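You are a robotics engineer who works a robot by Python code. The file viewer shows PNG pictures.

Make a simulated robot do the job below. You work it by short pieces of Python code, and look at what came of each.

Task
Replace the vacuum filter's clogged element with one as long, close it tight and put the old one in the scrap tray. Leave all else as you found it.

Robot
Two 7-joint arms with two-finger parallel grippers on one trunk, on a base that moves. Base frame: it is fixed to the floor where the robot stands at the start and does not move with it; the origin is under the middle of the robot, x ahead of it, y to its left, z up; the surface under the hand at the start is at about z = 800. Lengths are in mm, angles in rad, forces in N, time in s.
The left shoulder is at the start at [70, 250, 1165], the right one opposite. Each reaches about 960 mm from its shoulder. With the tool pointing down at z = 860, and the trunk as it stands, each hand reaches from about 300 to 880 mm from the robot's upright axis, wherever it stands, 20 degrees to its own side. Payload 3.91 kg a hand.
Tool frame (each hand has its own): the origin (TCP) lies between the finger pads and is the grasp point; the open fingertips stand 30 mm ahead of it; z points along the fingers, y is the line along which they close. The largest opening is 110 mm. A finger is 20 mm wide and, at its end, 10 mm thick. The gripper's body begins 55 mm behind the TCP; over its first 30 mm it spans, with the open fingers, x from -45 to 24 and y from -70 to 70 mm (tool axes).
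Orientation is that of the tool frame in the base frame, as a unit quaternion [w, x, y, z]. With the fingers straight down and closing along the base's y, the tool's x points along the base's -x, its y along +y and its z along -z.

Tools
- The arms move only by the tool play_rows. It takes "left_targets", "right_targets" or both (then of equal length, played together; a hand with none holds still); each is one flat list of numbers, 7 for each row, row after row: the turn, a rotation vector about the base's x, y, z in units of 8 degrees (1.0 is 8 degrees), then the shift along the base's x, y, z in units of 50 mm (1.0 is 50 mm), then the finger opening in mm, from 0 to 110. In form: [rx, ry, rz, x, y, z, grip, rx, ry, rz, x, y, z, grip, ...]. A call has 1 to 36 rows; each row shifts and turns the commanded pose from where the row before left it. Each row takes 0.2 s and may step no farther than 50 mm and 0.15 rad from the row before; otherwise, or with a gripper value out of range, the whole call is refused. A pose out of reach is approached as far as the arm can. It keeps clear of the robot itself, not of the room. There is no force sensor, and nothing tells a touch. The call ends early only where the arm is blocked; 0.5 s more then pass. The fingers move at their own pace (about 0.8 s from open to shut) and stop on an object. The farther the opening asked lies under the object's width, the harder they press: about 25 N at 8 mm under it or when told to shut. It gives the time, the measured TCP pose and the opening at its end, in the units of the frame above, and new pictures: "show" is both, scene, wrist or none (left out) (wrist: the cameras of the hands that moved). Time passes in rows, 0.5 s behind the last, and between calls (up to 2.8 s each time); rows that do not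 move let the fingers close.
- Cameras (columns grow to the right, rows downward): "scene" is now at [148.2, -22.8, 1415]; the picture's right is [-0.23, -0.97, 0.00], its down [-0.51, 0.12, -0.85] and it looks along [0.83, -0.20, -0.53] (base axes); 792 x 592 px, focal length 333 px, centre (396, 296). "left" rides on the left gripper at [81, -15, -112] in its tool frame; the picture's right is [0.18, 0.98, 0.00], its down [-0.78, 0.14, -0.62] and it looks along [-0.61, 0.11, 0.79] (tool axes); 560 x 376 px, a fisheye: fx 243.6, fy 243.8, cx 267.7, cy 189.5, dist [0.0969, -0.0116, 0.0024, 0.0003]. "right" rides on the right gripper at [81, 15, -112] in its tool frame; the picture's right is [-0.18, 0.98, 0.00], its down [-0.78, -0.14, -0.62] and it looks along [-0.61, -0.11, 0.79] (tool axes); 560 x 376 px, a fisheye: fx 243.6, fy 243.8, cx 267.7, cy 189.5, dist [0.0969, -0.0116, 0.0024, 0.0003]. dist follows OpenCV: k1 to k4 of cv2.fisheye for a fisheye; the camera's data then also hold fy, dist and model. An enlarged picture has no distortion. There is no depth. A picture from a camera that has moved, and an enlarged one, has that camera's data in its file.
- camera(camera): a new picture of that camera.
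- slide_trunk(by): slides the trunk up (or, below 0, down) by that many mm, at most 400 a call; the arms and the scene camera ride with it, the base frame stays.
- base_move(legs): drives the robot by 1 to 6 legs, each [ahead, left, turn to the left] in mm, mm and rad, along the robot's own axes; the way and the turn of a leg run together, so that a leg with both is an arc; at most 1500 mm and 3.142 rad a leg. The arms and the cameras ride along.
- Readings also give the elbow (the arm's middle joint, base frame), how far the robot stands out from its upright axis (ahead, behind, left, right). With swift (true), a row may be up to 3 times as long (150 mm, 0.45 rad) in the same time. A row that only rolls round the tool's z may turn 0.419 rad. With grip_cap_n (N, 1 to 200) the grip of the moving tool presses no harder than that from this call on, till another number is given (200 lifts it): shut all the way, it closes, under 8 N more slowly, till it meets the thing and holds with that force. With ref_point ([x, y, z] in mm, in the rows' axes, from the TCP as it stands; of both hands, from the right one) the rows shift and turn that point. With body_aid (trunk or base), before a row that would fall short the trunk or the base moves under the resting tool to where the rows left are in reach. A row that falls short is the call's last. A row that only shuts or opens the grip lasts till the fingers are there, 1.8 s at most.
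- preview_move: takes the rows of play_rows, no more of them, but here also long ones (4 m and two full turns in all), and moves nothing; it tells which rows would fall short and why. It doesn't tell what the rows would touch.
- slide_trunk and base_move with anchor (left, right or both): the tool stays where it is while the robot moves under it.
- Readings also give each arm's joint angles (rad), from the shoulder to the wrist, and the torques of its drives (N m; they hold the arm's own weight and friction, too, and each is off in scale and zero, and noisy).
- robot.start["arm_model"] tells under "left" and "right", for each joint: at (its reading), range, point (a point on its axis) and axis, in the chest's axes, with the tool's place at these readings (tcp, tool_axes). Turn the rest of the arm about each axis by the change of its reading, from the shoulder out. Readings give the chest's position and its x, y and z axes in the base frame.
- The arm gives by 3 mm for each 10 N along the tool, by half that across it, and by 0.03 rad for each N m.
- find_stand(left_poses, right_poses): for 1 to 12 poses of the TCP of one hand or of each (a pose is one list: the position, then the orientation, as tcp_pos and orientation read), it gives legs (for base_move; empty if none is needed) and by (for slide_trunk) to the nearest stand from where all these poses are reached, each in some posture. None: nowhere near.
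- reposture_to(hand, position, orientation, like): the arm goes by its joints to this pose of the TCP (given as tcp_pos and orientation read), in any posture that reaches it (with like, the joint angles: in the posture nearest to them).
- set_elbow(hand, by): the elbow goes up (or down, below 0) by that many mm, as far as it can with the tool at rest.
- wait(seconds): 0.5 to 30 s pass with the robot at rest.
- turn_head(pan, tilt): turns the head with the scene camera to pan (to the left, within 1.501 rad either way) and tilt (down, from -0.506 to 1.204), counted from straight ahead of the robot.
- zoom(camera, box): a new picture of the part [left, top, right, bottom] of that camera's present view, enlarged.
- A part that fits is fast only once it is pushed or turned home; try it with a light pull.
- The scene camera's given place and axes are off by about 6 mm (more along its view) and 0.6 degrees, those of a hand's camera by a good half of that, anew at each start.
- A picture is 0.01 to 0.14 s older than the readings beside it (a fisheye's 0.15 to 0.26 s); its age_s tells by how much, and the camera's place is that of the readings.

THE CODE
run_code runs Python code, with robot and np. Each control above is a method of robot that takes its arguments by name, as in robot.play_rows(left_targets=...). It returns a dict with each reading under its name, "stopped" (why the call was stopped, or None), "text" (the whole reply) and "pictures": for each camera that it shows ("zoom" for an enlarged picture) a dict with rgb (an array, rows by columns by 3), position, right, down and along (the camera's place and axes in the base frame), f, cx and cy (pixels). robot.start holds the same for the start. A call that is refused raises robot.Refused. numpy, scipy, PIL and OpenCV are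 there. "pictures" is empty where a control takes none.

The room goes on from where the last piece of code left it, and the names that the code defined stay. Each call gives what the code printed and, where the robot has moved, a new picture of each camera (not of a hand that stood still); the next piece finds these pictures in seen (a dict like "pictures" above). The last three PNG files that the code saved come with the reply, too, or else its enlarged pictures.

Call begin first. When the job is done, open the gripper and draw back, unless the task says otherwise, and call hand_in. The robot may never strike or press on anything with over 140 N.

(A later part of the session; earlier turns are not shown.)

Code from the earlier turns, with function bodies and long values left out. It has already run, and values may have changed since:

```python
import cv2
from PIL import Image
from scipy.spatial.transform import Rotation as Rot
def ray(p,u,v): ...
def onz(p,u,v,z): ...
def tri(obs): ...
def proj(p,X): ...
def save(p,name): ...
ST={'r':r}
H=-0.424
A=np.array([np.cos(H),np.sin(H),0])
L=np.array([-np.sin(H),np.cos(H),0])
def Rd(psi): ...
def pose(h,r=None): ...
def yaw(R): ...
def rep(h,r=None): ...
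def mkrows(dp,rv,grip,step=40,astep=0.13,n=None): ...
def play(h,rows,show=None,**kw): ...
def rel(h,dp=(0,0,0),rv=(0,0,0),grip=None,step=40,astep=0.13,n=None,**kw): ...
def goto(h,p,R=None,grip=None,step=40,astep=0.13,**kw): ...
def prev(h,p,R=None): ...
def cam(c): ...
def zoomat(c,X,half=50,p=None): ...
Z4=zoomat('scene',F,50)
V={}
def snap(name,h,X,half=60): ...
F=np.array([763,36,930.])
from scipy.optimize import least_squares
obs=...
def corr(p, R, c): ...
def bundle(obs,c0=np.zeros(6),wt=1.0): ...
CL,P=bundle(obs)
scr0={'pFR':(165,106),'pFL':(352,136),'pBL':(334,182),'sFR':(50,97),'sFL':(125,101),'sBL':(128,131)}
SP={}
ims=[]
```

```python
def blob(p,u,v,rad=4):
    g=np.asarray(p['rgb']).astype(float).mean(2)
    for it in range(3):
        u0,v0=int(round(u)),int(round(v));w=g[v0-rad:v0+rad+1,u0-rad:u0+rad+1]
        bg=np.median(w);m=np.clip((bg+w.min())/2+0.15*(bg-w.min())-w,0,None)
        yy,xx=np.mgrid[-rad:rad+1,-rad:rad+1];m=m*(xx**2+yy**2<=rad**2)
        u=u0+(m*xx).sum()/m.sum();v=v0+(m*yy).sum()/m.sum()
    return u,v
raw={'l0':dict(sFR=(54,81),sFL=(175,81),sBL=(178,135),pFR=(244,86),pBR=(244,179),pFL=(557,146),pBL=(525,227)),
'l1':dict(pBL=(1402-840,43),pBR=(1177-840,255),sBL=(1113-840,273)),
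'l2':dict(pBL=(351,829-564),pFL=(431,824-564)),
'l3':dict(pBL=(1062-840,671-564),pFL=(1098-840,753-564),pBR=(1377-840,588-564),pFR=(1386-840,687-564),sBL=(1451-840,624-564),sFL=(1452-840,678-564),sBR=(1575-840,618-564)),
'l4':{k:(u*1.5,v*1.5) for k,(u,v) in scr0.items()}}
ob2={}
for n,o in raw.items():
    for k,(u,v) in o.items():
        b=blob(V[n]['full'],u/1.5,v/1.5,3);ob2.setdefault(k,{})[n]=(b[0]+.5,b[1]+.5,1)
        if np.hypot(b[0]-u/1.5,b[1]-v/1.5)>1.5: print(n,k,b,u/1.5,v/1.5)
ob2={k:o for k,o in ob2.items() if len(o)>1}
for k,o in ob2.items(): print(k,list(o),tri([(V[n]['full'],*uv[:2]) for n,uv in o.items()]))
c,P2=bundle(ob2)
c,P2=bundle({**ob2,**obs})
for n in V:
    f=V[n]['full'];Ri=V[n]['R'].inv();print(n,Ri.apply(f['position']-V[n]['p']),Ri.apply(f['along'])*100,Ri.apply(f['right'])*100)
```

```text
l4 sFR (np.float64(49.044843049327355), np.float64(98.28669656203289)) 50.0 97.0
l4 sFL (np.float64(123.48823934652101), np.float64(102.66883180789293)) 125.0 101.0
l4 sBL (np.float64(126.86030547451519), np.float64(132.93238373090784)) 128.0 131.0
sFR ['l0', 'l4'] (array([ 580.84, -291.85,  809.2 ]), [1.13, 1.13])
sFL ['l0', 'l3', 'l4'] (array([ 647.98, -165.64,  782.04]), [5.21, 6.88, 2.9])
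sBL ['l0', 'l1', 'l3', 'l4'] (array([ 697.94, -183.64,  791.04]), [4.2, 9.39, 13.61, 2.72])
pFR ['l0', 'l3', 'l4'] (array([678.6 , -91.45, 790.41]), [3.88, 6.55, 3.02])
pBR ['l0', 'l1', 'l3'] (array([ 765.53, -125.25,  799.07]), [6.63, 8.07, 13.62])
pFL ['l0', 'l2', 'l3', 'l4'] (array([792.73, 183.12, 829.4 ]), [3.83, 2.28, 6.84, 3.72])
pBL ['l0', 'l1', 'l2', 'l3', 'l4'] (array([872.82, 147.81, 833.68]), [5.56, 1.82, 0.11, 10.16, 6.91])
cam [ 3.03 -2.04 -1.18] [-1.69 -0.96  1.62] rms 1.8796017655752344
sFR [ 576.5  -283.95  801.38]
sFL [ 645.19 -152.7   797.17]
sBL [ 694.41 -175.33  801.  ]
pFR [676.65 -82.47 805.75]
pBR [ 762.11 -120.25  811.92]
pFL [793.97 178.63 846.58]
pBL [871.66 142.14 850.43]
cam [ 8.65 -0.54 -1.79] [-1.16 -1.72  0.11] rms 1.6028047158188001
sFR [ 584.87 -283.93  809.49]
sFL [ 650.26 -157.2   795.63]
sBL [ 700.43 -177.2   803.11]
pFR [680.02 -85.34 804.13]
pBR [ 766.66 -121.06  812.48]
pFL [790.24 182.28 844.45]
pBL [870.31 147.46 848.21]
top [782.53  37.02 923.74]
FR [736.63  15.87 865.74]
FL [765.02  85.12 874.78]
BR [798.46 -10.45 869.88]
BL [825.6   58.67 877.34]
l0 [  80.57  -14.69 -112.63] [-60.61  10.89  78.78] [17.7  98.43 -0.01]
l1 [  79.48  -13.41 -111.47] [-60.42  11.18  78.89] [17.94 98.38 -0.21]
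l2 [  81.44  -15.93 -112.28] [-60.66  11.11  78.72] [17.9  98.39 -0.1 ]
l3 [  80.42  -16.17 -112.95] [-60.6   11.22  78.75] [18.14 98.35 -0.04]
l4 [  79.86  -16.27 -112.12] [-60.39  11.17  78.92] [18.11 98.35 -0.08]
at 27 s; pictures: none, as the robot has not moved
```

```python
r=robot.wait(seconds=1);ST['r']=r;rep('left')
f=cam('left')
for k,o in ob2.items():
    if 'l4' in o: print(k,np.round(o['l4'][:2],1),np.round(np.array(blob(f,*o['l4'][:2],5))+.5,1))
print(f['position'],V['l4']['full']['position'],f['along'],V['l4']['full']['along'])
```

```text
left t 27.5 p [ 682.6   74.8 1050.5] yaw -0.429 z [    5.     3. -1000.] w 109.9 q [1.616, 0.403, -1.414, 1.876, -1.484, 1.73, -1.669] tq [24.08, -1.78, 5.04, -0.56, 0.64, -0.11, 0.02]  
sFR [49.5 98.8] [48.5 98.6]
sFL [124.  103.2] [124.8 103.3]
sBL [127.4 133.4] [127.4 133.3]
pFR [165.6 106.6] [164.8 106.9]
pFL [352.1 136.7] [351.9 137.8]
pBL [334.2 181.7] [335.6 182. ]
[ 602.8   93.2 1162.3] [ 602.6   93.6 1162.1] [ 0.6  -0.15 -0.79] [ 0.6  -0.15 -0.79]
at 28 s; pictures: scene
```

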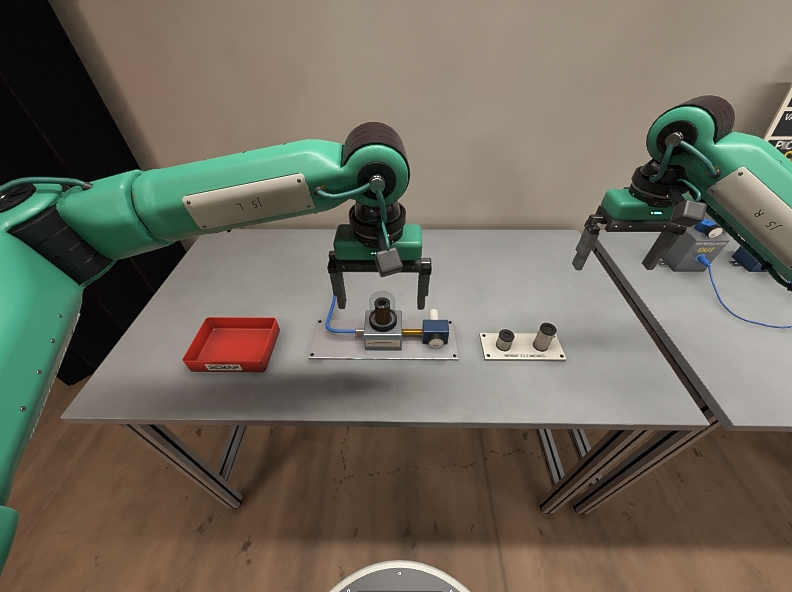

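```python
sc=cam('scene');print({a:b for a,b in sc.items() if a!='rgb'})
Z5=robot.zoom(camera='scene',box=[300,280,476,412])['pictures']['zoom']
Z6=robot.zoom(camera='scene',box=[470,305,580,387])['pictures']['zoom']
g=dict(pFL=(312,355),pFR=(454,356),pBR=(451,323),pBL=(321,321),sFL=(488,357),sFR=(561,357),sBR=(555,336),sBL=(485,336))
W={}
for k,uv in g.items():
    z=Z5 if k[0]=='p' else Z6
    u,v=proj(z,onz(sc,*uv,812))[0];b=blob(z,u,v,14);W[k]=onz(z,b[0]+.5,b[1]+.5,812);print(k,np.round([u,v]),np.round(b),W[k],W[k]@A,W[k]@L)
for n in ['l0','l3','l4']:
    def res(c):
        p=corr(V[n]['full'],Rot.identity(),c)
        return np.concatenate([proj(p,W[k])[0]-o[n][:2] for k,o in ob2.items() if n in o])
    s=least_squares(res,np.zeros(6),x_scale=[1,1,1,.003,.003,.003]);print(n,s.x[:3],np.degrees(s.x[3:]),np.abs(s.fun).max(), V[n]['full']['position'],V[n]['full']['right'])
```

```text
{'position': array([ 342.9,  195.1, 1396.1]), 'right': array([-0.41, -0.91, -0.  ]), 'down': array([-0.62,  0.28, -0.73]), 'along': array([ 0.67, -0.3 , -0.68]), 'f': 333.4, 'cx': 396.0, 'cy': 296.0, 'age_s': 0.054}
pFL [ 55. 336.] [ 55. 334.] [817.32 181.76 812.  ] 670.1721335053666 501.9164261977127
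pFR [692. 341.] [694. 339.] [688.72 -97.36 812.  ] 667.7899316195967 194.60605063830997
pBR [679. 193.] [672. 190.] [ 776.45 -137.26  812.  ] 764.1658391799576 194.33322062936833
pBL [ 96. 184.] [ 90. 186.] [904.86 141.5  812.  ] 766.5195280191103 501.23897700969496
sFL [130. 375.] [132. 362.] [ 659.99 -164.4   812.  ] 669.1830818338904 121.68695718564757
sFR [655. 375.] [659. 366.] [ 594.39 -307.04  812.  ] 668.0754858631213 -35.309319343246955
sBR [612. 224.] [607. 224.] [ 643.  -332.5  812. ] 722.8559546391816 -38.52279441614587
sBL [108. 224.] [100. 219.] [ 710.23 -188.15  812.  ] 724.7440500657514 120.7076534281247
l0 [11.19 -9.79  7.99] [ 0.12 -0.31  0.33] 0.6937120956080278 [ 672.8   61.4 1152.7] [0.24 0.97 0.  ]
l3 [ 12.59 -25.79   9.12] [-0.27  0.58 -4.84] 1.0315502944968955 [ 832.5   -8.8 1162.5] [-0.55 -0.84 -0.01]
l4 [ 7.67 -7.48  9.66] [-0.16 -0.74  0.2 ] 0.3904992689399478 [ 602.6   93.6 1162.1] [0.25 0.97 0.  ]
at 28 s; pictures: 043_zoom.png, 044_zoom.png
```

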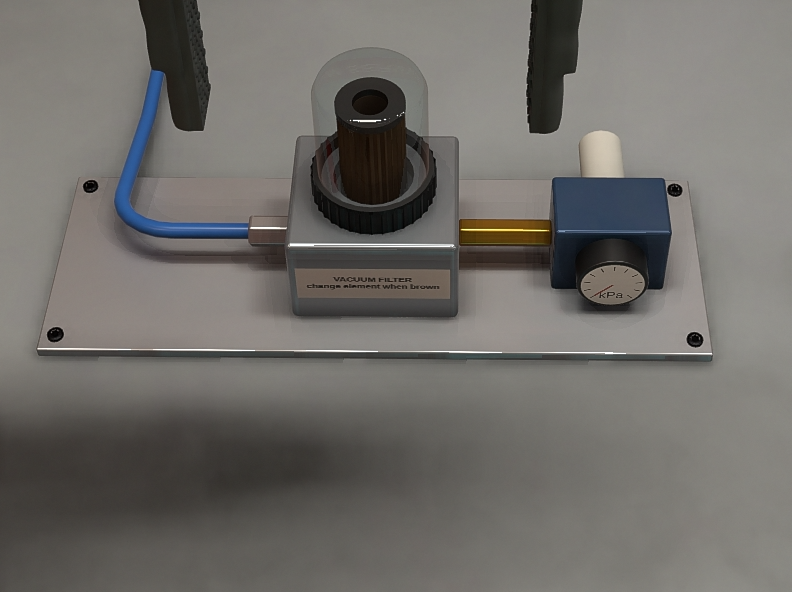

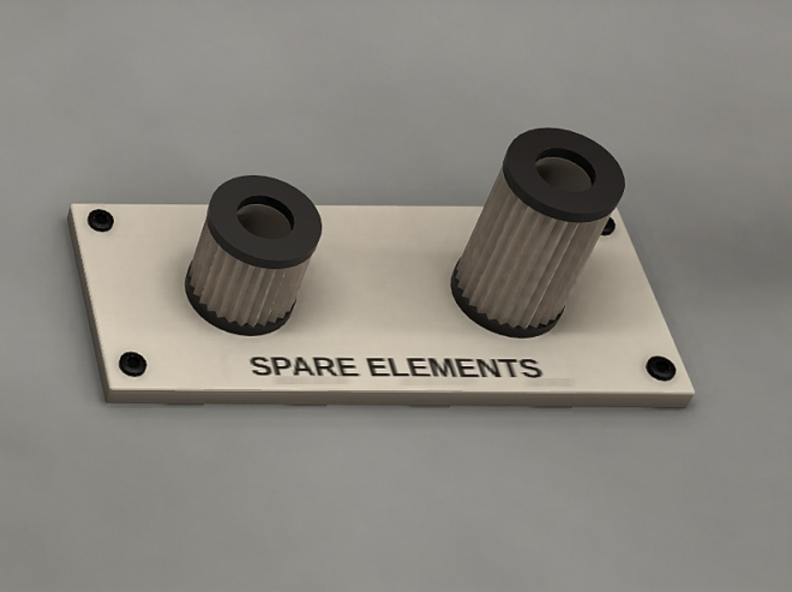

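```python
def settle(t=1.0):
    ST['r']=robot.wait(seconds=t);return ST['r']
F=np.array([782,36,920.])
V0=V;V={}
def view(n,h,p,R,X,half=50):
    goto(h,p,R);settle();rep(h);snap(n,h,X,half)
snap('a0','left',F,50)
view('a1','left',[782,36,1020],Rd(H),F)
view('a2','left',[782,36,1020],Rd(H+np.pi/2),F)
view('a3','left',[782,36,1020],Rd(H+np.pi-0.01),F)
view('a4','left',np.array([782,36,1100])+A*30,Rd(H+np.pi-0.01),F)
view('a5','left',np.array([782,36,1020]),Rd(H+np.pi+1.3),F)
Image.fromarray(np.vstack([np.hstack([V['a%d'%(3*j+i)]['z']['rgb'] for i in range(3)]) for j in range(2)]).astype(np.uint8)).save('m.png')
import os
for i in range(6): os.remove('a%d.png'%i)
```

```text
left t 29.6 p [ 781.5   35.5 1019.5] yaw -0.421 z [   -5.    -3. -1000.] w 109.9 q [1.573, 0.351, -1.452, 1.55, -1.571, 1.689, -1.941] tq [28.03, -2.01, 5.74, 0.22, 0.68, -0.09, 0.16]  
left t 33.5 p [ 782.3   34.8 1018.3] yaw 1.143 z [    1.     3. -1000.] w 109.9 q [1.571, 0.347, -1.449, 1.548, -1.576, 1.693, -0.379] tq [28.26, -2.54, 5.44, 0.23, 0.56, -0.15, 0.05]  
left t 37.5 p [ 782.2   35.9 1021.3] yaw 2.706 z [   -2.    -8. -1000.] w 109.9 q [1.566, 0.356, -1.438, 1.56, -1.581, 1.693, 1.189] tq [27.12, -2.04, 5.23, -0.29, 0.61, -0.17, 0.11]  
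left t 39.5 p [ 808.7   22.6 1099.6] yaw 2.704 z [    4.     1. -1000.] w 109.9 q [1.696, 0.298, -1.422, 1.395, -1.491, 1.773, 1.098] tq [27.41, -2.4, 5.71, 0.03, 0.53, -0.18, 0.1]  
left t 43.1 p [ 782.3   35.7 1020.5] yaw -2.262 z [   -3.     1. -1000.] w 109.9 q [1.602, 0.356, -1.491, 1.55, -1.543, 1.66, 2.499] tq [26.44, -2.51, 5.37, 0.07, 0.64, -0.15, 0.1]
at 43 s; pictures: scene, left, m.png
```

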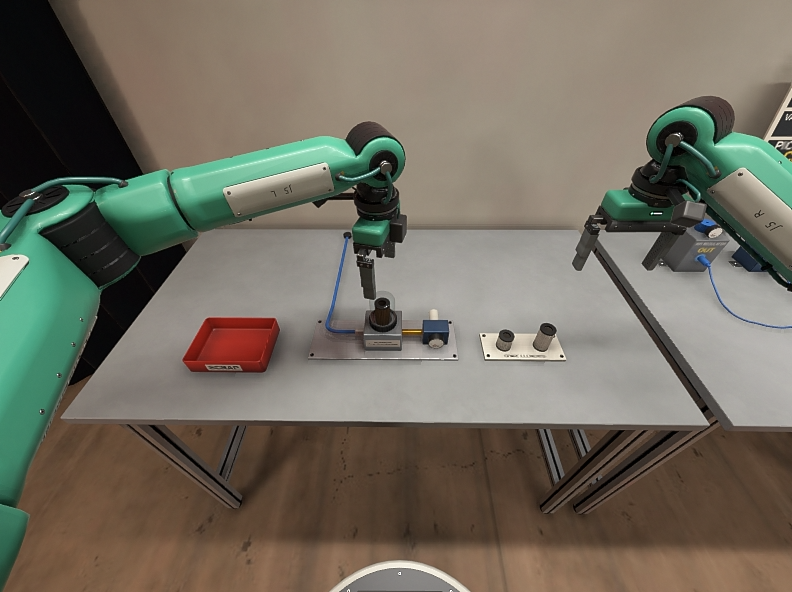

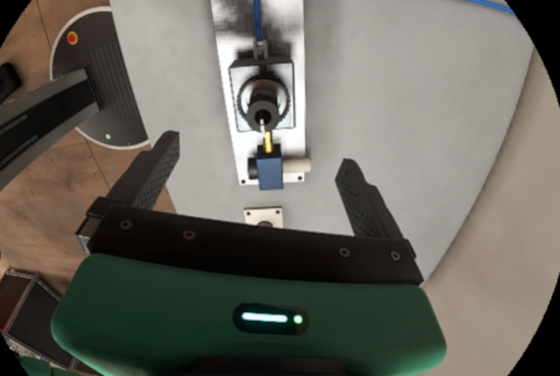

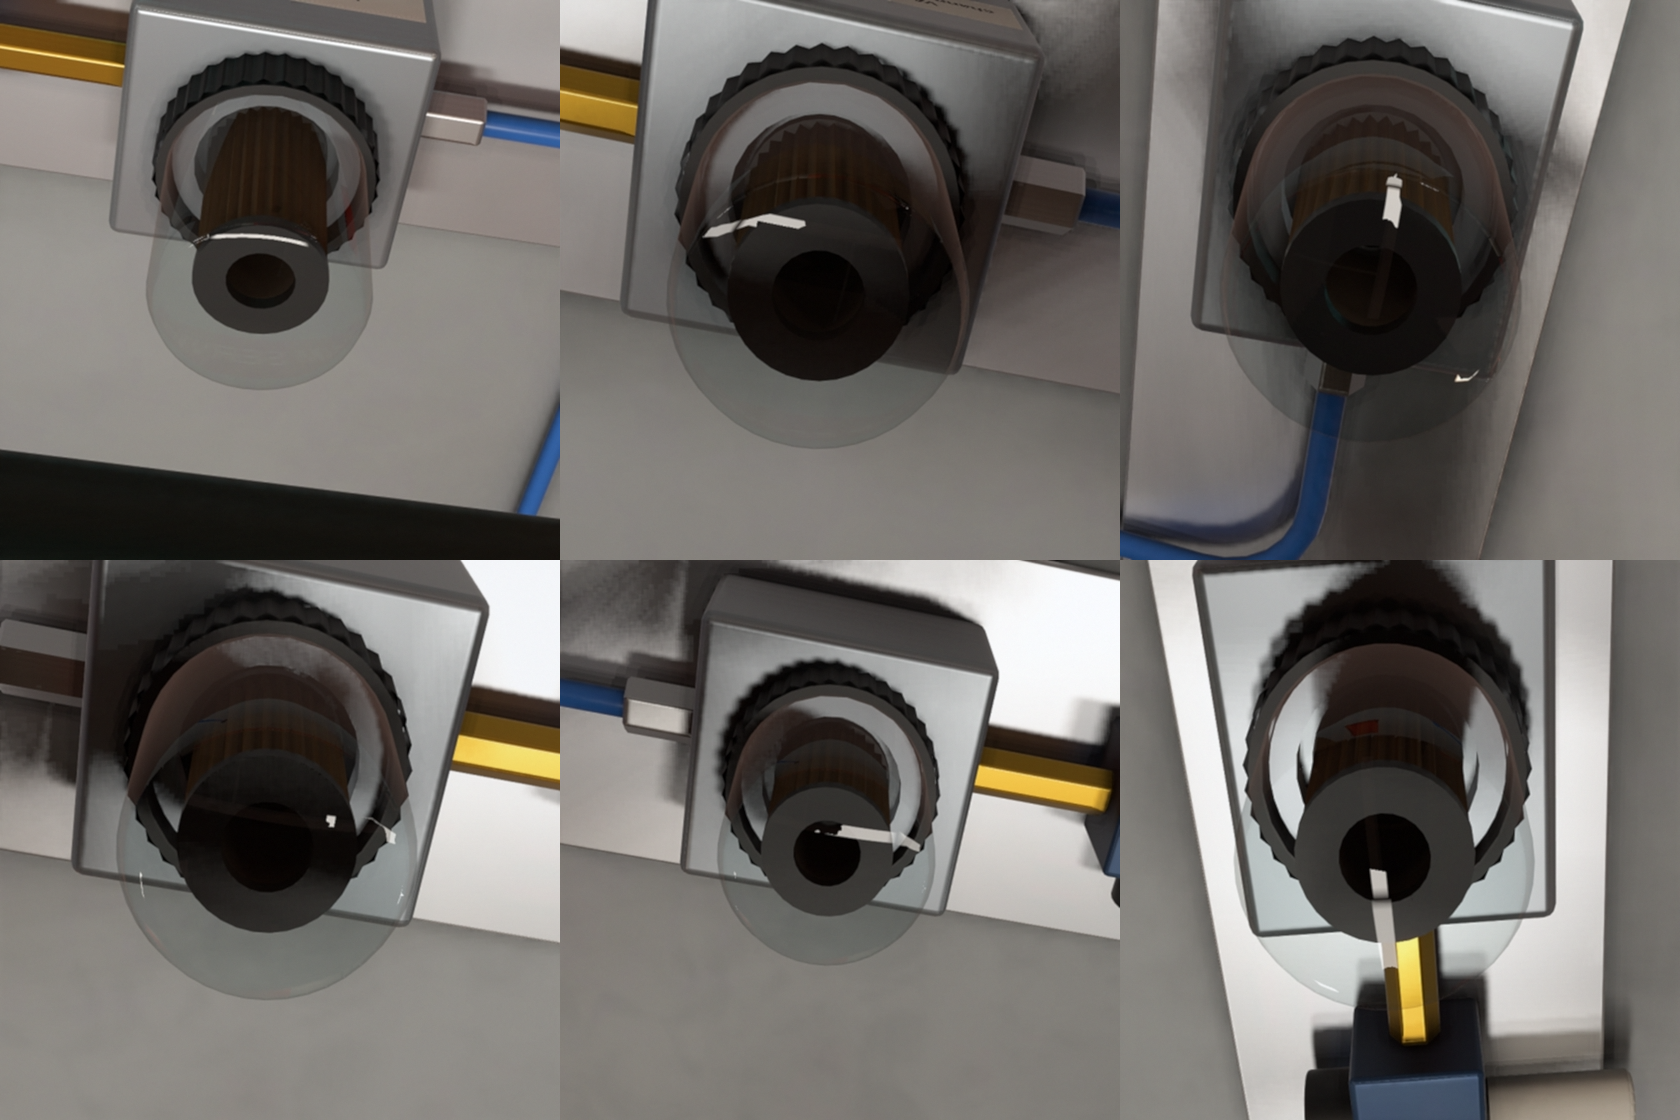

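```python
def finger_free(u,v):
    if not(12<u<548 and 8<v<200): return False
    if np.hypot(u-268,v-190)>290: return False
    if v>120 and (85<u<190 or 325<u<410) and not (v<150 and u>300): 
        if 85<u<190 and v>125+(170-u)*0.9-8: return False
        if u>325 and u<350+(v-150)*0.9+12: return False
    return True
Wp={k:X+np.array([-10,8,0]) for k,X in W.items()}
ob3={};ims=[]
for n in V:
    f=V[n]['full'];im=cv2.resize(np.asarray(f['rgb']).astype(np.uint8),None,fx=1.5,fy=1.5)
    g=np.asarray(f['rgb']).astype(float).mean(2)
    for k,X in Wp.items():
        u,v=proj(f,X)[0]
        if not finger_free(u,v): continue
        gs=cv2.GaussianBlur(g,(0,0),1.2)-cv2.GaussianBlur(g,(0,0),3)
        u0,v0=int(u),int(v);w=gs[max(v0-7,0):v0+8,u0-7:u0+8];j,i=np.unravel_index(w.argmin(),w.shape)
        try:b=blob(f,u0-7+i,max(v0-7,0)+j,3)
        except Exception: continue
        ob3.setdefault(k,{})[n]=(b[0]+.5,b[1]+.5,1)
        cv2.circle(im,(int((b[0]+.5)*1.5),int((b[1]+.5)*1.5)),8,(0,255,0),1);cv2.putText(im,k,(int(b[0]*1.5)+8,int(b[1]*1.5)),0,.4,(255,0,0))
    ims.append(im[:340])
Image.fromarray(np.vstack([np.hstack(ims[i:i+2]) for i in(0,2,4)])).save('m.png')
top={'a0':(260.5,279),'a1':(818.5-560,292),'a2':(1371-1120,285),'a3':(266.5,846-560),'a4':(827-560,853-560),'a5':(1385-1120,857-560)}
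print(tri([(V[n]['z'],*uv) for n,uv in top.items()]))
for k,o in ob3.items():
    if len(o)>1: print(k,list(o),tri([(V[n]['full'],*uv[:2]) for n,uv in o.items()]))
```

```text
(array([782.71,  35.54, 918.01]), [5.04, 3.98, 4.37, 3.76, 5.24, 4.41])
pFL ['a0', 'a1', 'a2', 'a3', 'a4'] (array([805.6 , 191.33, 808.51]), [5.21, 5.24, 3.54, 4.0, 6.4])
pFR ['a0', 'a1', 'a3', 'a4', 'a5'] (array([676.19, -80.05, 810.74]), [5.77, 4.05, 4.08, 5.38, 3.91])
sFL ['a0', 'a1', 'a3', 'a4'] (array([ 645.64, -162.26,  795.24]), [1.99, 3.38, 15.0, 17.36])
sFR ['a0', 'a1', 'a3', 'a4'] (array([ 579.87, -294.26,  810.67]), [2.2, 3.82, 1.84, 4.84])
sBR ['a0', 'a1', 'a3', 'a4'] (array([ 633.77, -314.68,  806.73]), [22.81, 4.39, 11.79, 13.58])
sBL ['a0', 'a1', 'a3', 'a4'] (array([ 695.34, -184.79,  799.47]), [2.58, 3.71, 0.48, 5.14])
pBR ['a1', 'a3', 'a4', 'a5'] (array([ 764.17, -124.26,  797.05]), [6.93, 6.35, 8.46, 10.01])
pBL ['a1', 'a2', 'a3', 'a4'] (array([890.11, 152.91, 809.46]), [6.47, 3.49, 2.78, 5.05])
at 43 s; pictures: m.png
```

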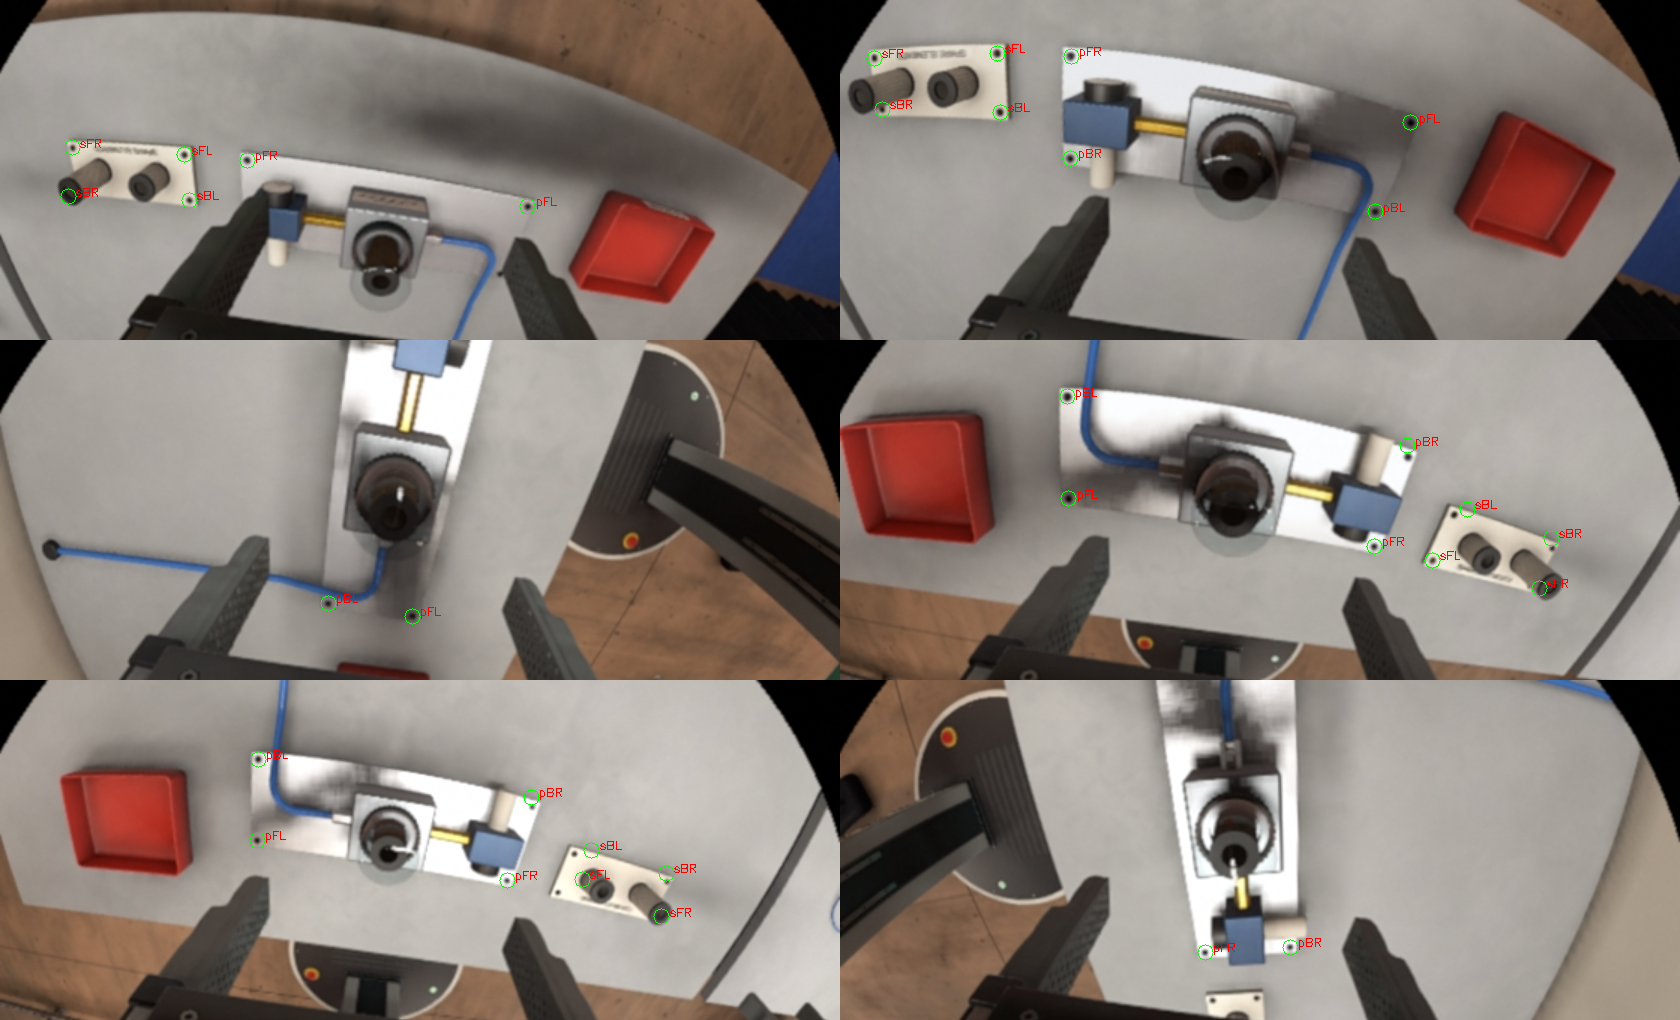

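```python
def fix(k,n,u,v):
    b=blob(V[n]['full'],u/1.5,v/1.5,3);ob3[k][n]=(b[0]+.5,b[1]+.5,1)
for k,n in [('sBR','a0'),('sFR','a3'),('sFR','a4'),('sBR','a1')]: ob3[k].pop(n)
fix('pBR','a3',1407-840,456-340);fix('sBL','a3',1454-840,514-340);fix('sBR','a3',1552-840,548-340)
fix('pBR','a4',531,806-680);fix('sBL','a4',574,853-680);fix('sFL','a4',558,892-680);fix('sBR','a4',667,882-680)
ob3['top']=top
CL,P=bundle(ob3)
for k,o in ob3.items(): print(k,tri([(corr(V[n]['full' if len(uv)>2 else 'z'],V[n]['R'],CL),*uv[:2]) for n,uv in o.items()])[1])
for k in P: print(k,P[k]@A,P[k]@L)
```

```text
cam [-1.78  2.42 -1.59] [-0.25  0.45 -0.54] rms 0.32480192609315284
pFL [803.04 192.45 807.99]
pFR [677.78 -82.72 808.35]
sFL [ 648.89 -146.96  810.42]
sFR [ 585.35 -287.78  809.17]
sBR [ 638.65 -303.22  817.89]
sBL [ 697.58 -169.43  810.37]
pBR [ 762.79 -121.53  808.28]
pBL [887.9  153.86 807.67]
top [782.61  35.47 919.35]
pFL [0.35, 0.37, 0.26, 0.73, 0.88]
pFR [0.01, 0.51, 0.89, 0.51, 0.8]
sFL [0.12, 0.44, 0.82, 0.45]
sFR [0.22, 0.22]
sBR [0.17, 0.17]
sBL [0.2, 0.49, 0.87, 0.3]
pBR [0.44, 1.02, 0.66, 0.92]
pBL [0.59, 0.06, 0.48, 0.96]
top [0.34, 0.26, 0.41, 0.39, 0.54, 0.78]
pFL 652.7572854299789 505.7825888083365
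pFR 651.7938454014137 203.4500935620635
sFL 651.8922936650706 133.0109289830439
sFR 651.9166448256696 -21.479704323358778
sBR 706.8460129330937 -13.618304632165145
sBL 705.5133295845096 132.563951752384
pBR 745.2474864623953 203.04889594968944
pBL 745.9758054674189 505.52026424436355
top 698.7188098686235 354.2977222803234
at 43 s; pictures: none, as the robot has not moved
```

```python
C=np.array([782.65,35.5])
def scfit():
    pts={k:(Z5 if k[0]=='p' else Z6,proj(Z5 if k[0]=='p' else Z6,W[k])[0]) for k in W if k not in('sBR','pBR')}
    pts['top']=(Z5,np.array([370.5,101.5]))
    def res(c): return np.r_[np.concatenate([(proj(corr(z,Rot.identity(),c),P[k])[0]-uv)/1.5 for k,(z,uv) in pts.items()]),c[:3]/8,c[3:]/0.012]
    s=least_squares(res,np.zeros(6),x_scale=[1,1,1,.003,.003,.003]);print(s.x[:3],np.degrees(s.x[3:]),s.fun[:-6]*1.5);return s.x
CS=scfit()
def cs(z): return corr(z,Rot.identity(),CS)
def cl(z,R=None): return corr(z,R or pose('left')[1],CL)
def circ(c,r,z,n=72):
    t=np.linspace(0,2*np.pi,n);return np.stack([c[0]+r*np.cos(t),c[1]+r*np.sin(t),z+0*t],1)
def over(p,curves,sc=2,gain=1.0):
    im=cv2.resize(np.clip(np.asarray(p['rgb']).astype(float)*gain,0,255).astype(np.uint8),None,fx=sc,fy=sc,interpolation=cv2.INTER_CUBIC)
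    cols=[(0,255,0),(255,0,0),(0,200,255),(255,255,0),(255,0,255),(255,128,0),(255,255,255)]
    for i,cv in enumerate(curves):
        for u,v in proj(p,cv): cv2.circle(im,(int(round(u*sc-.5)),int(round(v*sc-.5))),1,cols[i%7],-1)
    return im
def axz(p,u,v,c):
    o,d=ray(p,u,v);t=((np.array(c[:2])-o[:2])@d[:2])/(d[:2]@d[:2]);return o+t*d
print('block front top edge',[onz(cs(Z5),372,244,z)@A-698.8 for z in(850,855,860,865)])
a0=cl(V['a0']['z'],V['a0']['R']);a1=cl(V['a1']['z'],V['a1']['R']);a4=cl(V['a4']['z'],V['a4']['R'])
print('FR',tri([(cs(Z5),457,245),(a0,131,5),(a4,940-560,911-560)]))
print('FL',tri([(cs(Z5),288,245),(a0,435,55),(a4,686-560,868-560),(a1,1037-560,60)]))
for nm,uv in dict(short=(265,215),long=(564,169)).items():
    print(nm,[onz(cs(Z6),*uv,z) for z in(850,860,870,880)])
for nm,uv in dict(short=(241,290),long=(507,291)).items():
    print(nm,'bottom',onz(cs(Z6),*uv,810))
cur=[circ(C,17.5,919.4),circ(C,31,858),circ(C,31,872),circ(C,27,925)]
Image.fromarray(over(cs(Z4),cur,gain=1.6)).save('a.png')
Image.fromarray(over(a0,cur,gain=1.6)).save('b.png')
```

```text
[ 0.79  2.5  -7.01] [0.51 0.75 0.36] [ 0.21  0.12  0.33 -0.45 -0.33  0.95 -0.99 -0.58  0.72  0.72 -0.59 -0.29  0.99 -0.23]
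block front top edge [np.float64(-24.40609638816761), np.float64(-28.509626213912384), np.float64(-32.61315603965727), np.float64(-36.71668586540238)]
FR (array([736.3 ,  14.46, 860.28]), [0.35, 0.9, 0.93])
FL (array([767.96,  84.07, 860.08]), [0.3, 0.25, 0.27, 0.54])
short [array([ 655.42, -188.5 ,  850.  ]), array([ 649.64, -181.33,  860.  ]), array([ 643.86, -174.17,  870.  ]), array([ 638.08, -167.01,  880.  ])]
long [array([ 634.07, -279.14,  850.  ]), array([ 628.68, -270.3 ,  860.  ]), array([ 623.3 , -261.46,  870.  ]), array([ 617.91, -252.61,  880.  ])]
short bottom [ 657.79 -192.58  810.  ]
long bottom [ 625.1  -265.25  810.  ]
at 43 s; pictures: a.png, b.png
```

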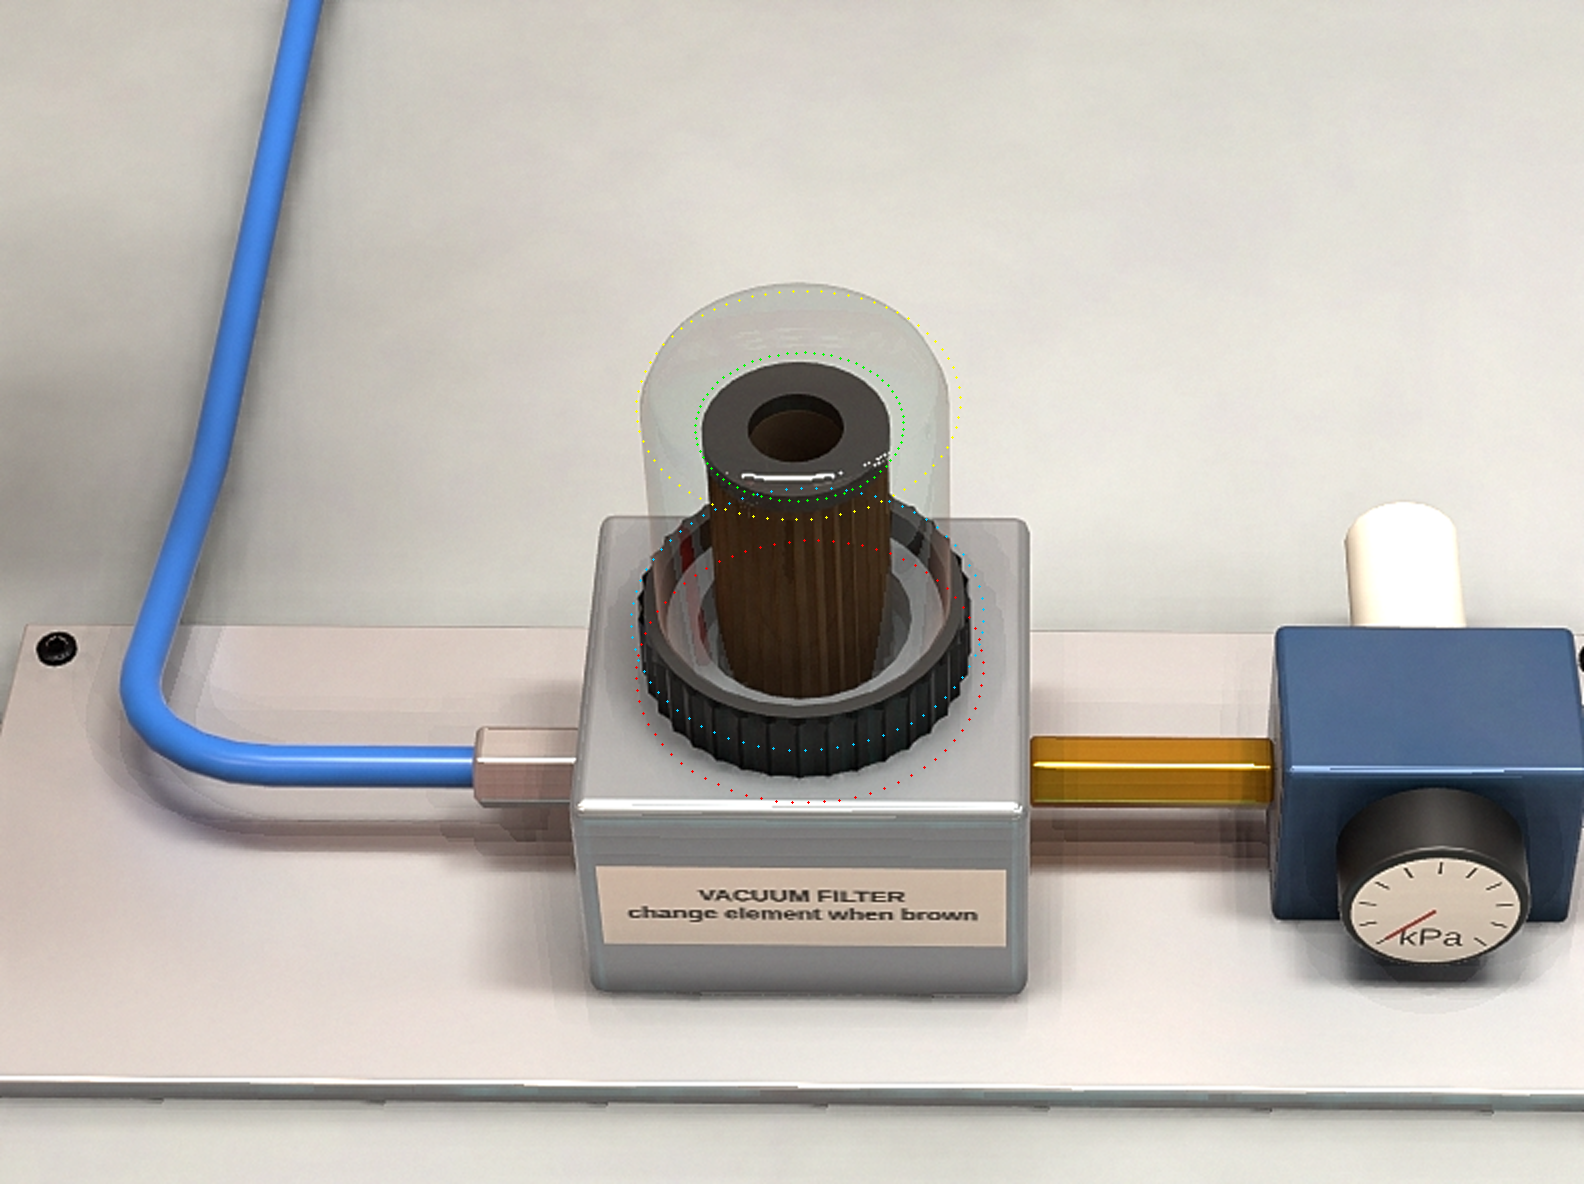

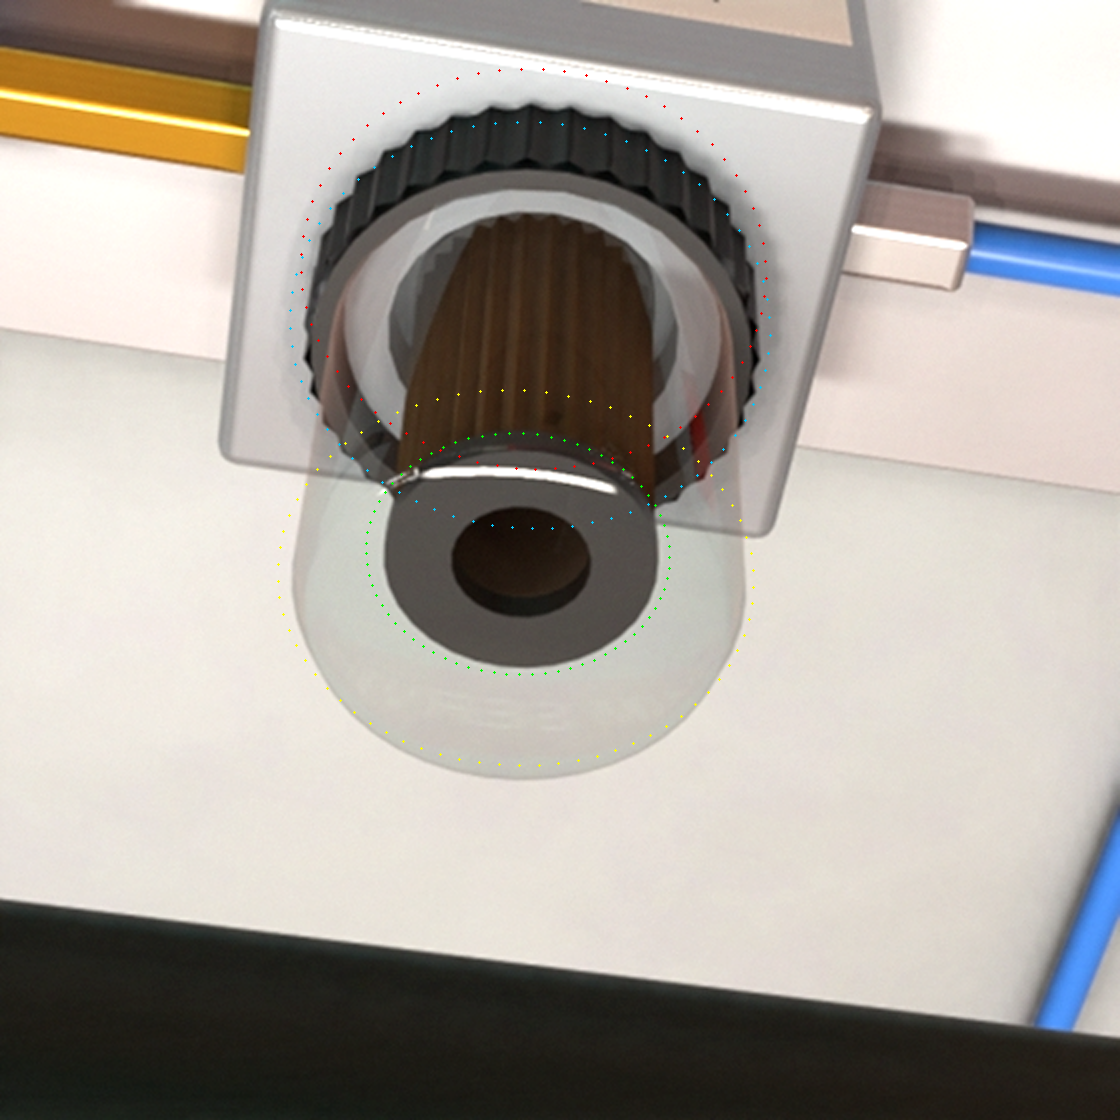

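```python
def turn(h,a,dz=0,astep=0.13,**kw): return rel(h,(0,0,dz),(0,0,a),astep=astep,**kw)
turn('left',-5.15,astep=0.3);settle(.5);rep('left')
goto('left',[*C,970],Rd(-1.13),grip=85);settle(.5);rep('left')
goto('left',[*C,915],Rd(-1.13),step=20);settle(1);rep('left')
z=zoomat('scene',[*C,900],45)
```

```text
left t 47.6 p [ 782.2   36.8 1020.3] yaw -1.126 z [   -3.     2. -1000.] w 109.9 q [1.576, 0.356, -1.464, 1.553, -1.569, 1.677, -2.651] tq [28.38, -2.86, 6.36, 1.48, 0.58, -0.18, 0.03]  
left t 48.8 p [783.5  35.9 970.3] yaw -1.127 z [    3.     1. -1000.] w 85.0 q [1.511, 0.358, -1.506, 1.559, -1.635, 1.611, -2.651] tq [27.63, -1.78, 5.76, 1.95, 0.67, -0.13, 0.01]  
left t 51.0 p [782.1  35.8 914.6] yaw -1.136 z [    1.    -6. -1000.] w 85.0 q [1.44, 0.358, -1.548, 1.55, -1.698, 1.536, -2.665] tq [27.24, -2.6, 5.72, 1.73, 0.52, -0.19, 0.22]
at 51 s; pictures: scene, left, 081_zoom.png
```

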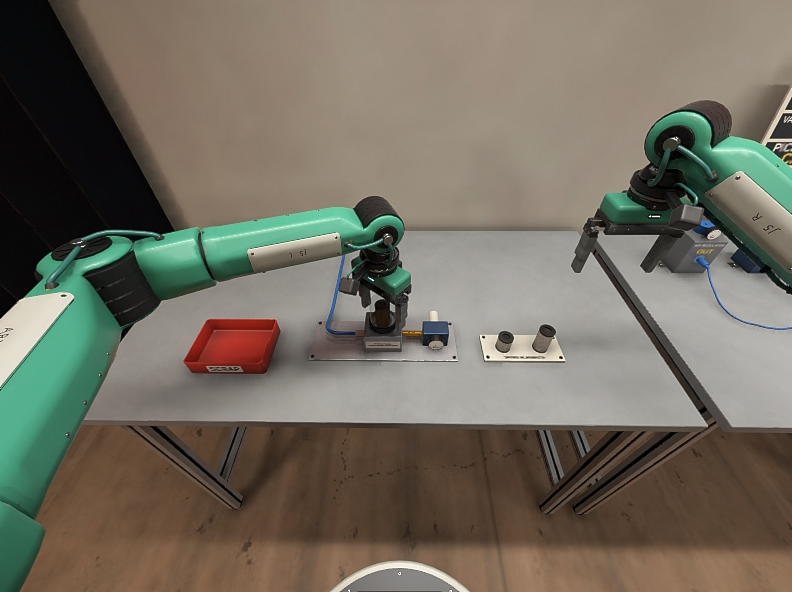

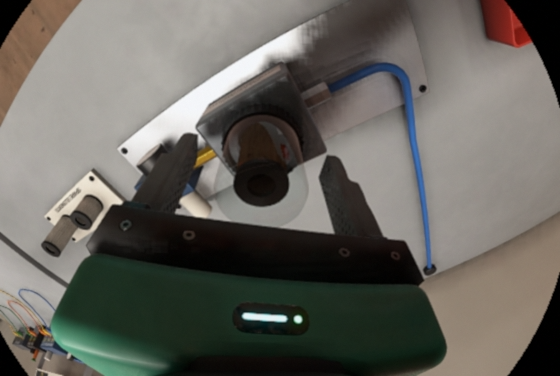

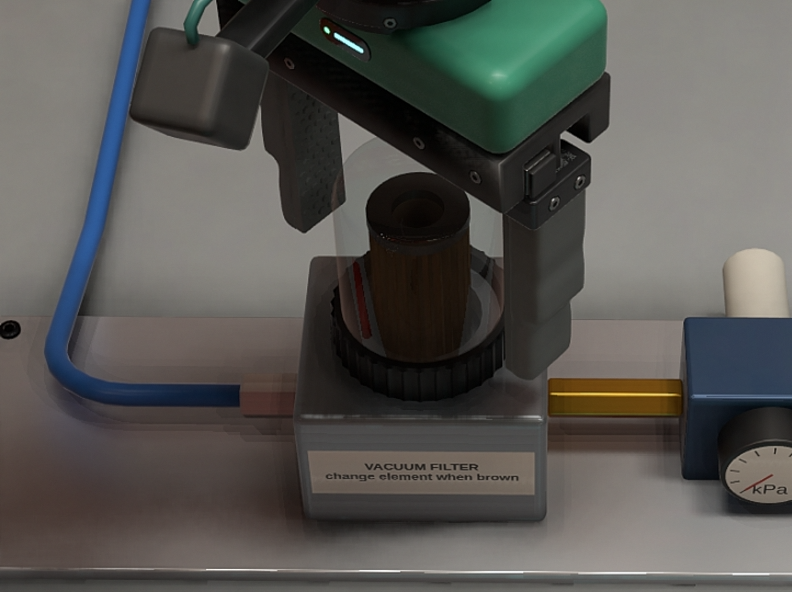

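```python
def tips(h,zt=30):
    p,R=pose(h);w=ST['r'][h+'_width']/2;out=[]
    for s in(-1,1):
        for x in np.linspace(-10,10,9):
            for y in(0,10): out.append(p+R.apply([x,s*(w+y),zt]))
    return np.array(out)
zl=robot.zoom(camera='left',box=[150,50,370,270])['pictures']['zoom']
cur=[circ(C,15.7,919.4),circ(C,29.3,862),circ(C,29.3,877),circ(C,25.5,927),tips('left')]
Image.fromarray(over(cs(z),cur,gain=1.8)).save('a.png')
Image.fromarray(over(cl(zl),cur,gain=1.8)).save('b.png')
print(ST['r']['chest position'])
```

```text
[218.3, 252.4, 1168.7]
at 51 s; pictures: a.png, b.png
```

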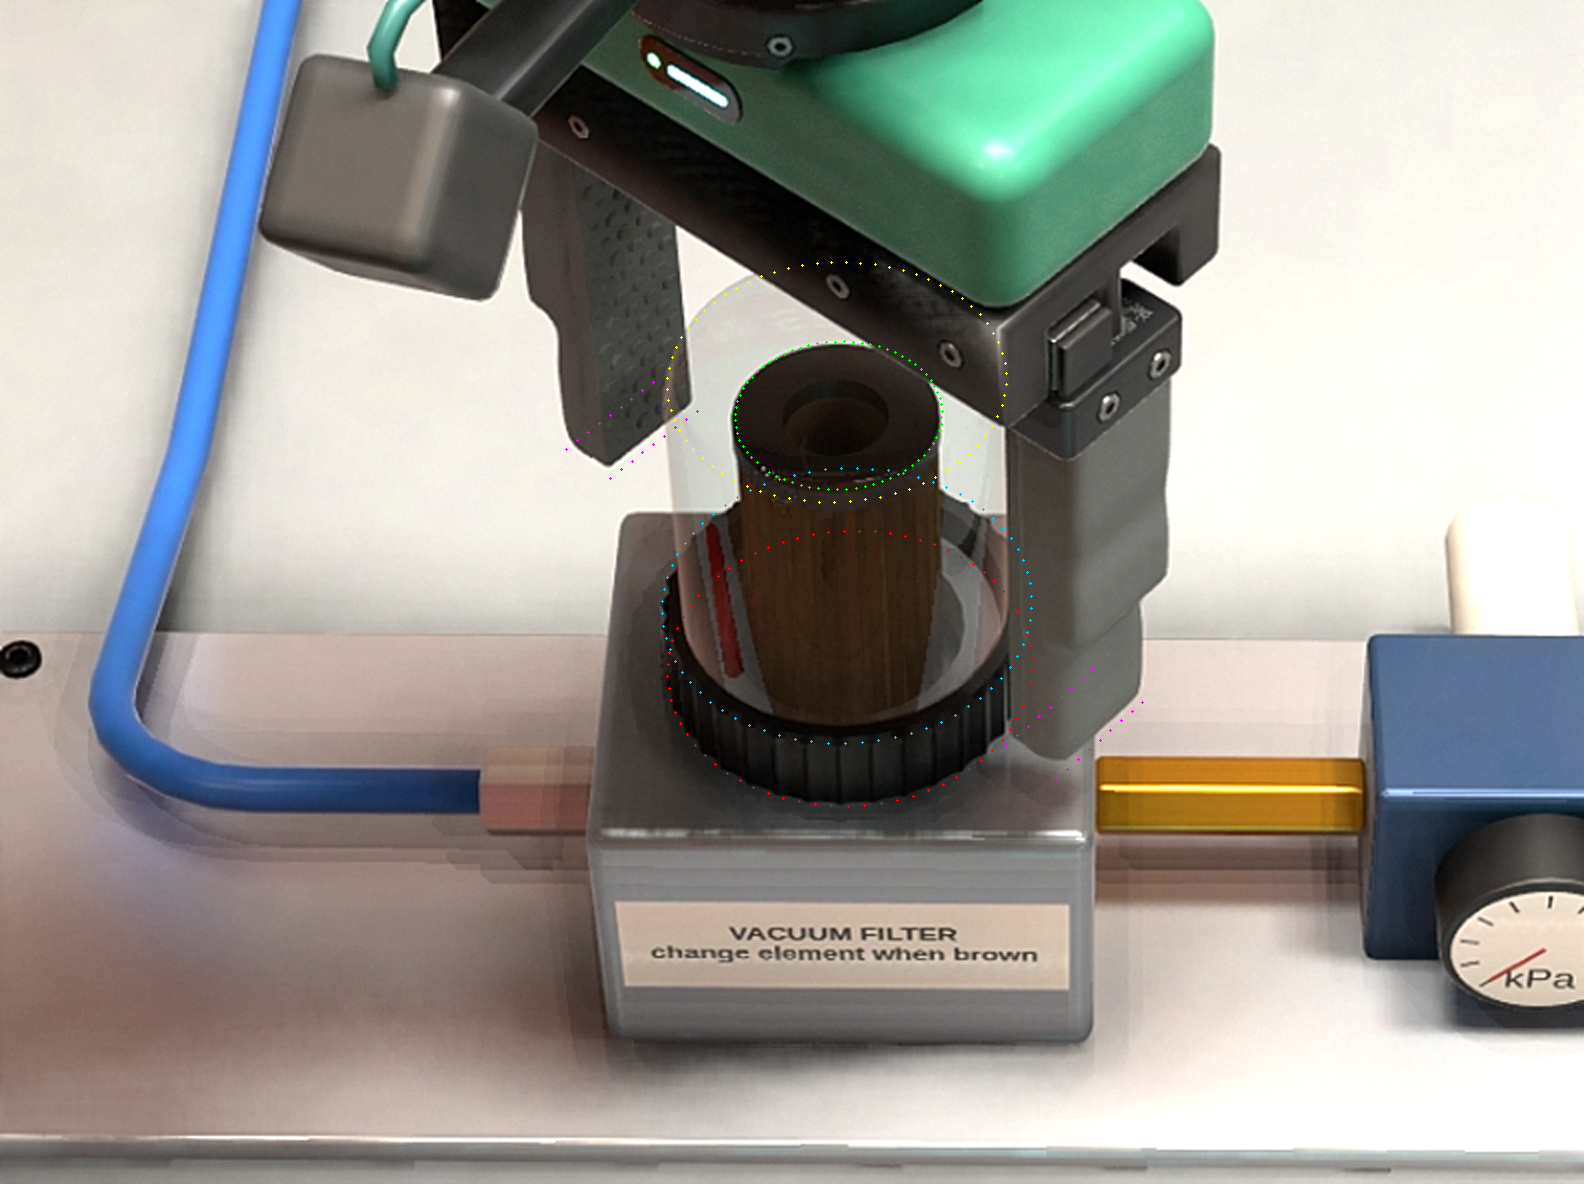

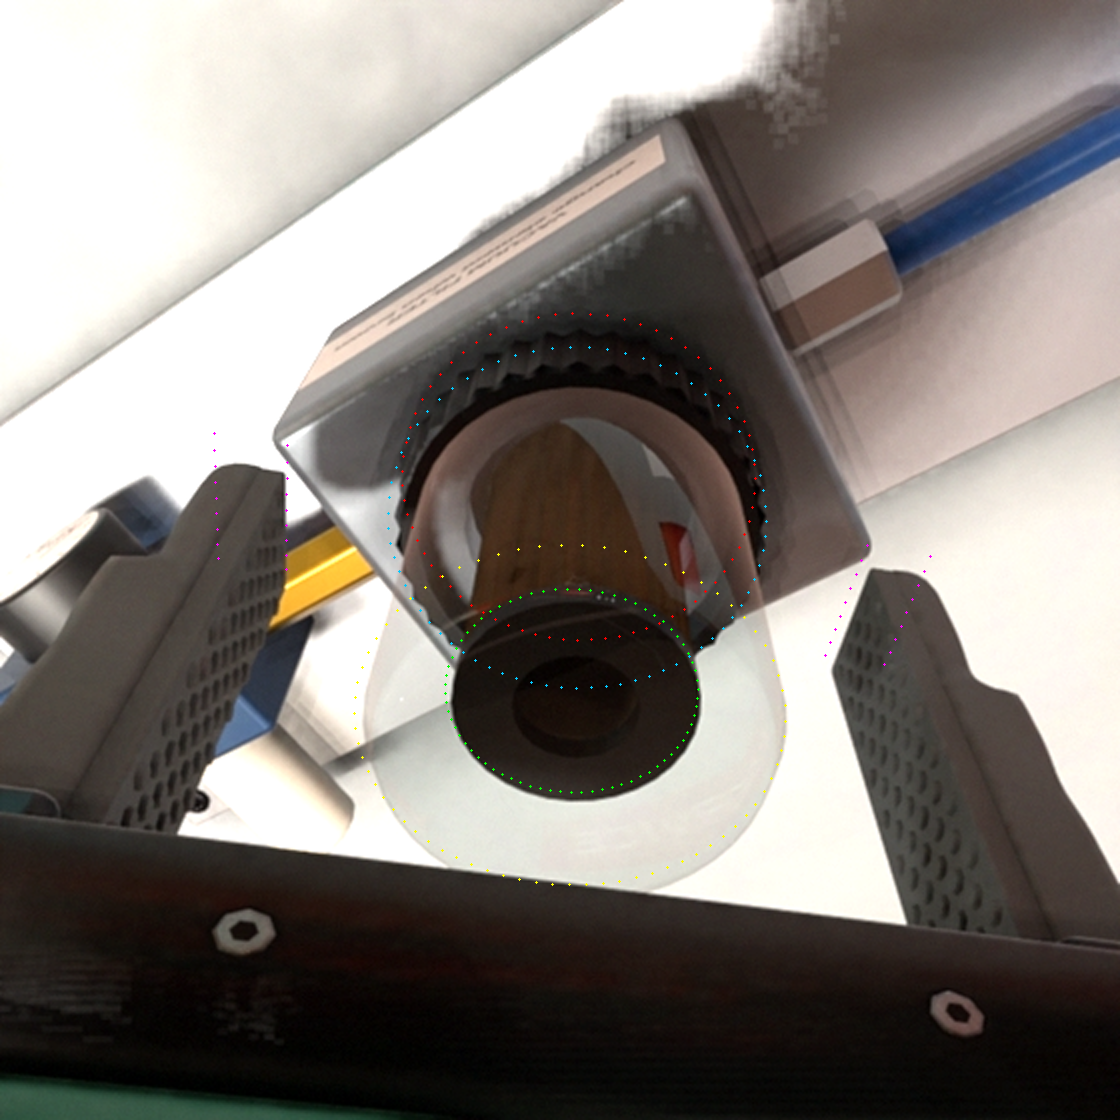

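```python
goto('left',[*C,894.5],Rd(-1.13),step=10);settle(1);rep('left')
BOX=[170,70,360,260]
def lz(box=None): return robot.zoom(camera='left',box=box or BOX)['pictures']['zoom']
REF=lz();REFpose=pose('left')
rel('left',grip=62);rel('left',grip=0);settle(1);rep('left');g0=lz()
for i in range(4):
    turn('left',0.1,astep=0.05);rep('left')
settle(.5);g1=lz()
def side(ims,name,gain=1.8): Image.fromarray(np.clip(np.hstack([np.asarray(i['rgb']) for i in ims]).astype(float)*gain,0,255).astype(np.uint8)).save(name)
side([REF,g0,g1],'m.png')
```

```text
left t 53.0 p [782.3  35.9 894.3] yaw -1.127 z [    1.    -3. -1000.] w 85.0 q [1.414, 0.353, -1.564, 1.536, -1.719, 1.513, -2.662] tq [27.34, -2.95, 6.54, 2.41, 0.58, -0.08, 0.06]  
left t 55.4 p [782.7  36.1 894.4] yaw -1.126 z [   -3.     2. -1000.] w 57.5 q [1.415, 0.351, -1.566, 1.532, -1.717, 1.517, -2.663] tq [27.73, -3.76, 5.77, 2.8, 0.74, -0.98, 0.1]  
left t 56.1 p [782.7  36.1 894.4] yaw -1.043 z [   -2.     1. -1000.] w 57.5 q [1.412, 0.351, -1.562, 1.532, -1.719, 1.518, -2.576] tq [26.03, -4.6, 6.7, 2.17, 0.8, -0.75, 0.29]  
left t 56.8 p [782.7  36.1 894.4] yaw -0.940 z [   -2.     1. -1000.] w 57.5 q [1.408, 0.351, -1.557, 1.532, -1.723, 1.522, -2.475] tq [26.46, -4.25, 6.42, 2.18, 0.83, -0.75, 0.32]  
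left t 57.6 p [782.7  36.1 894.5] yaw -0.834 z [   -2.     1. -1000.] w 57.5 q [1.407, 0.351, -1.553, 1.532, -1.724, 1.524, -2.37] tq [26.84, -4.23, 6.65, 2.31, 0.81, -0.8, 0.33]  
left t 58.2 p [782.7  36.1 894.5] yaw -0.730 z [   -2.     1. -1000.] w 57.5 q [1.403, 0.351, -1.548, 1.532, -1.728, 1.527, -2.271] tq [26.31, -5.29, 5.08, 2.76, 0.81, -0.85, 0.15]
at 59 s; pictures: scene, left, m.png
```

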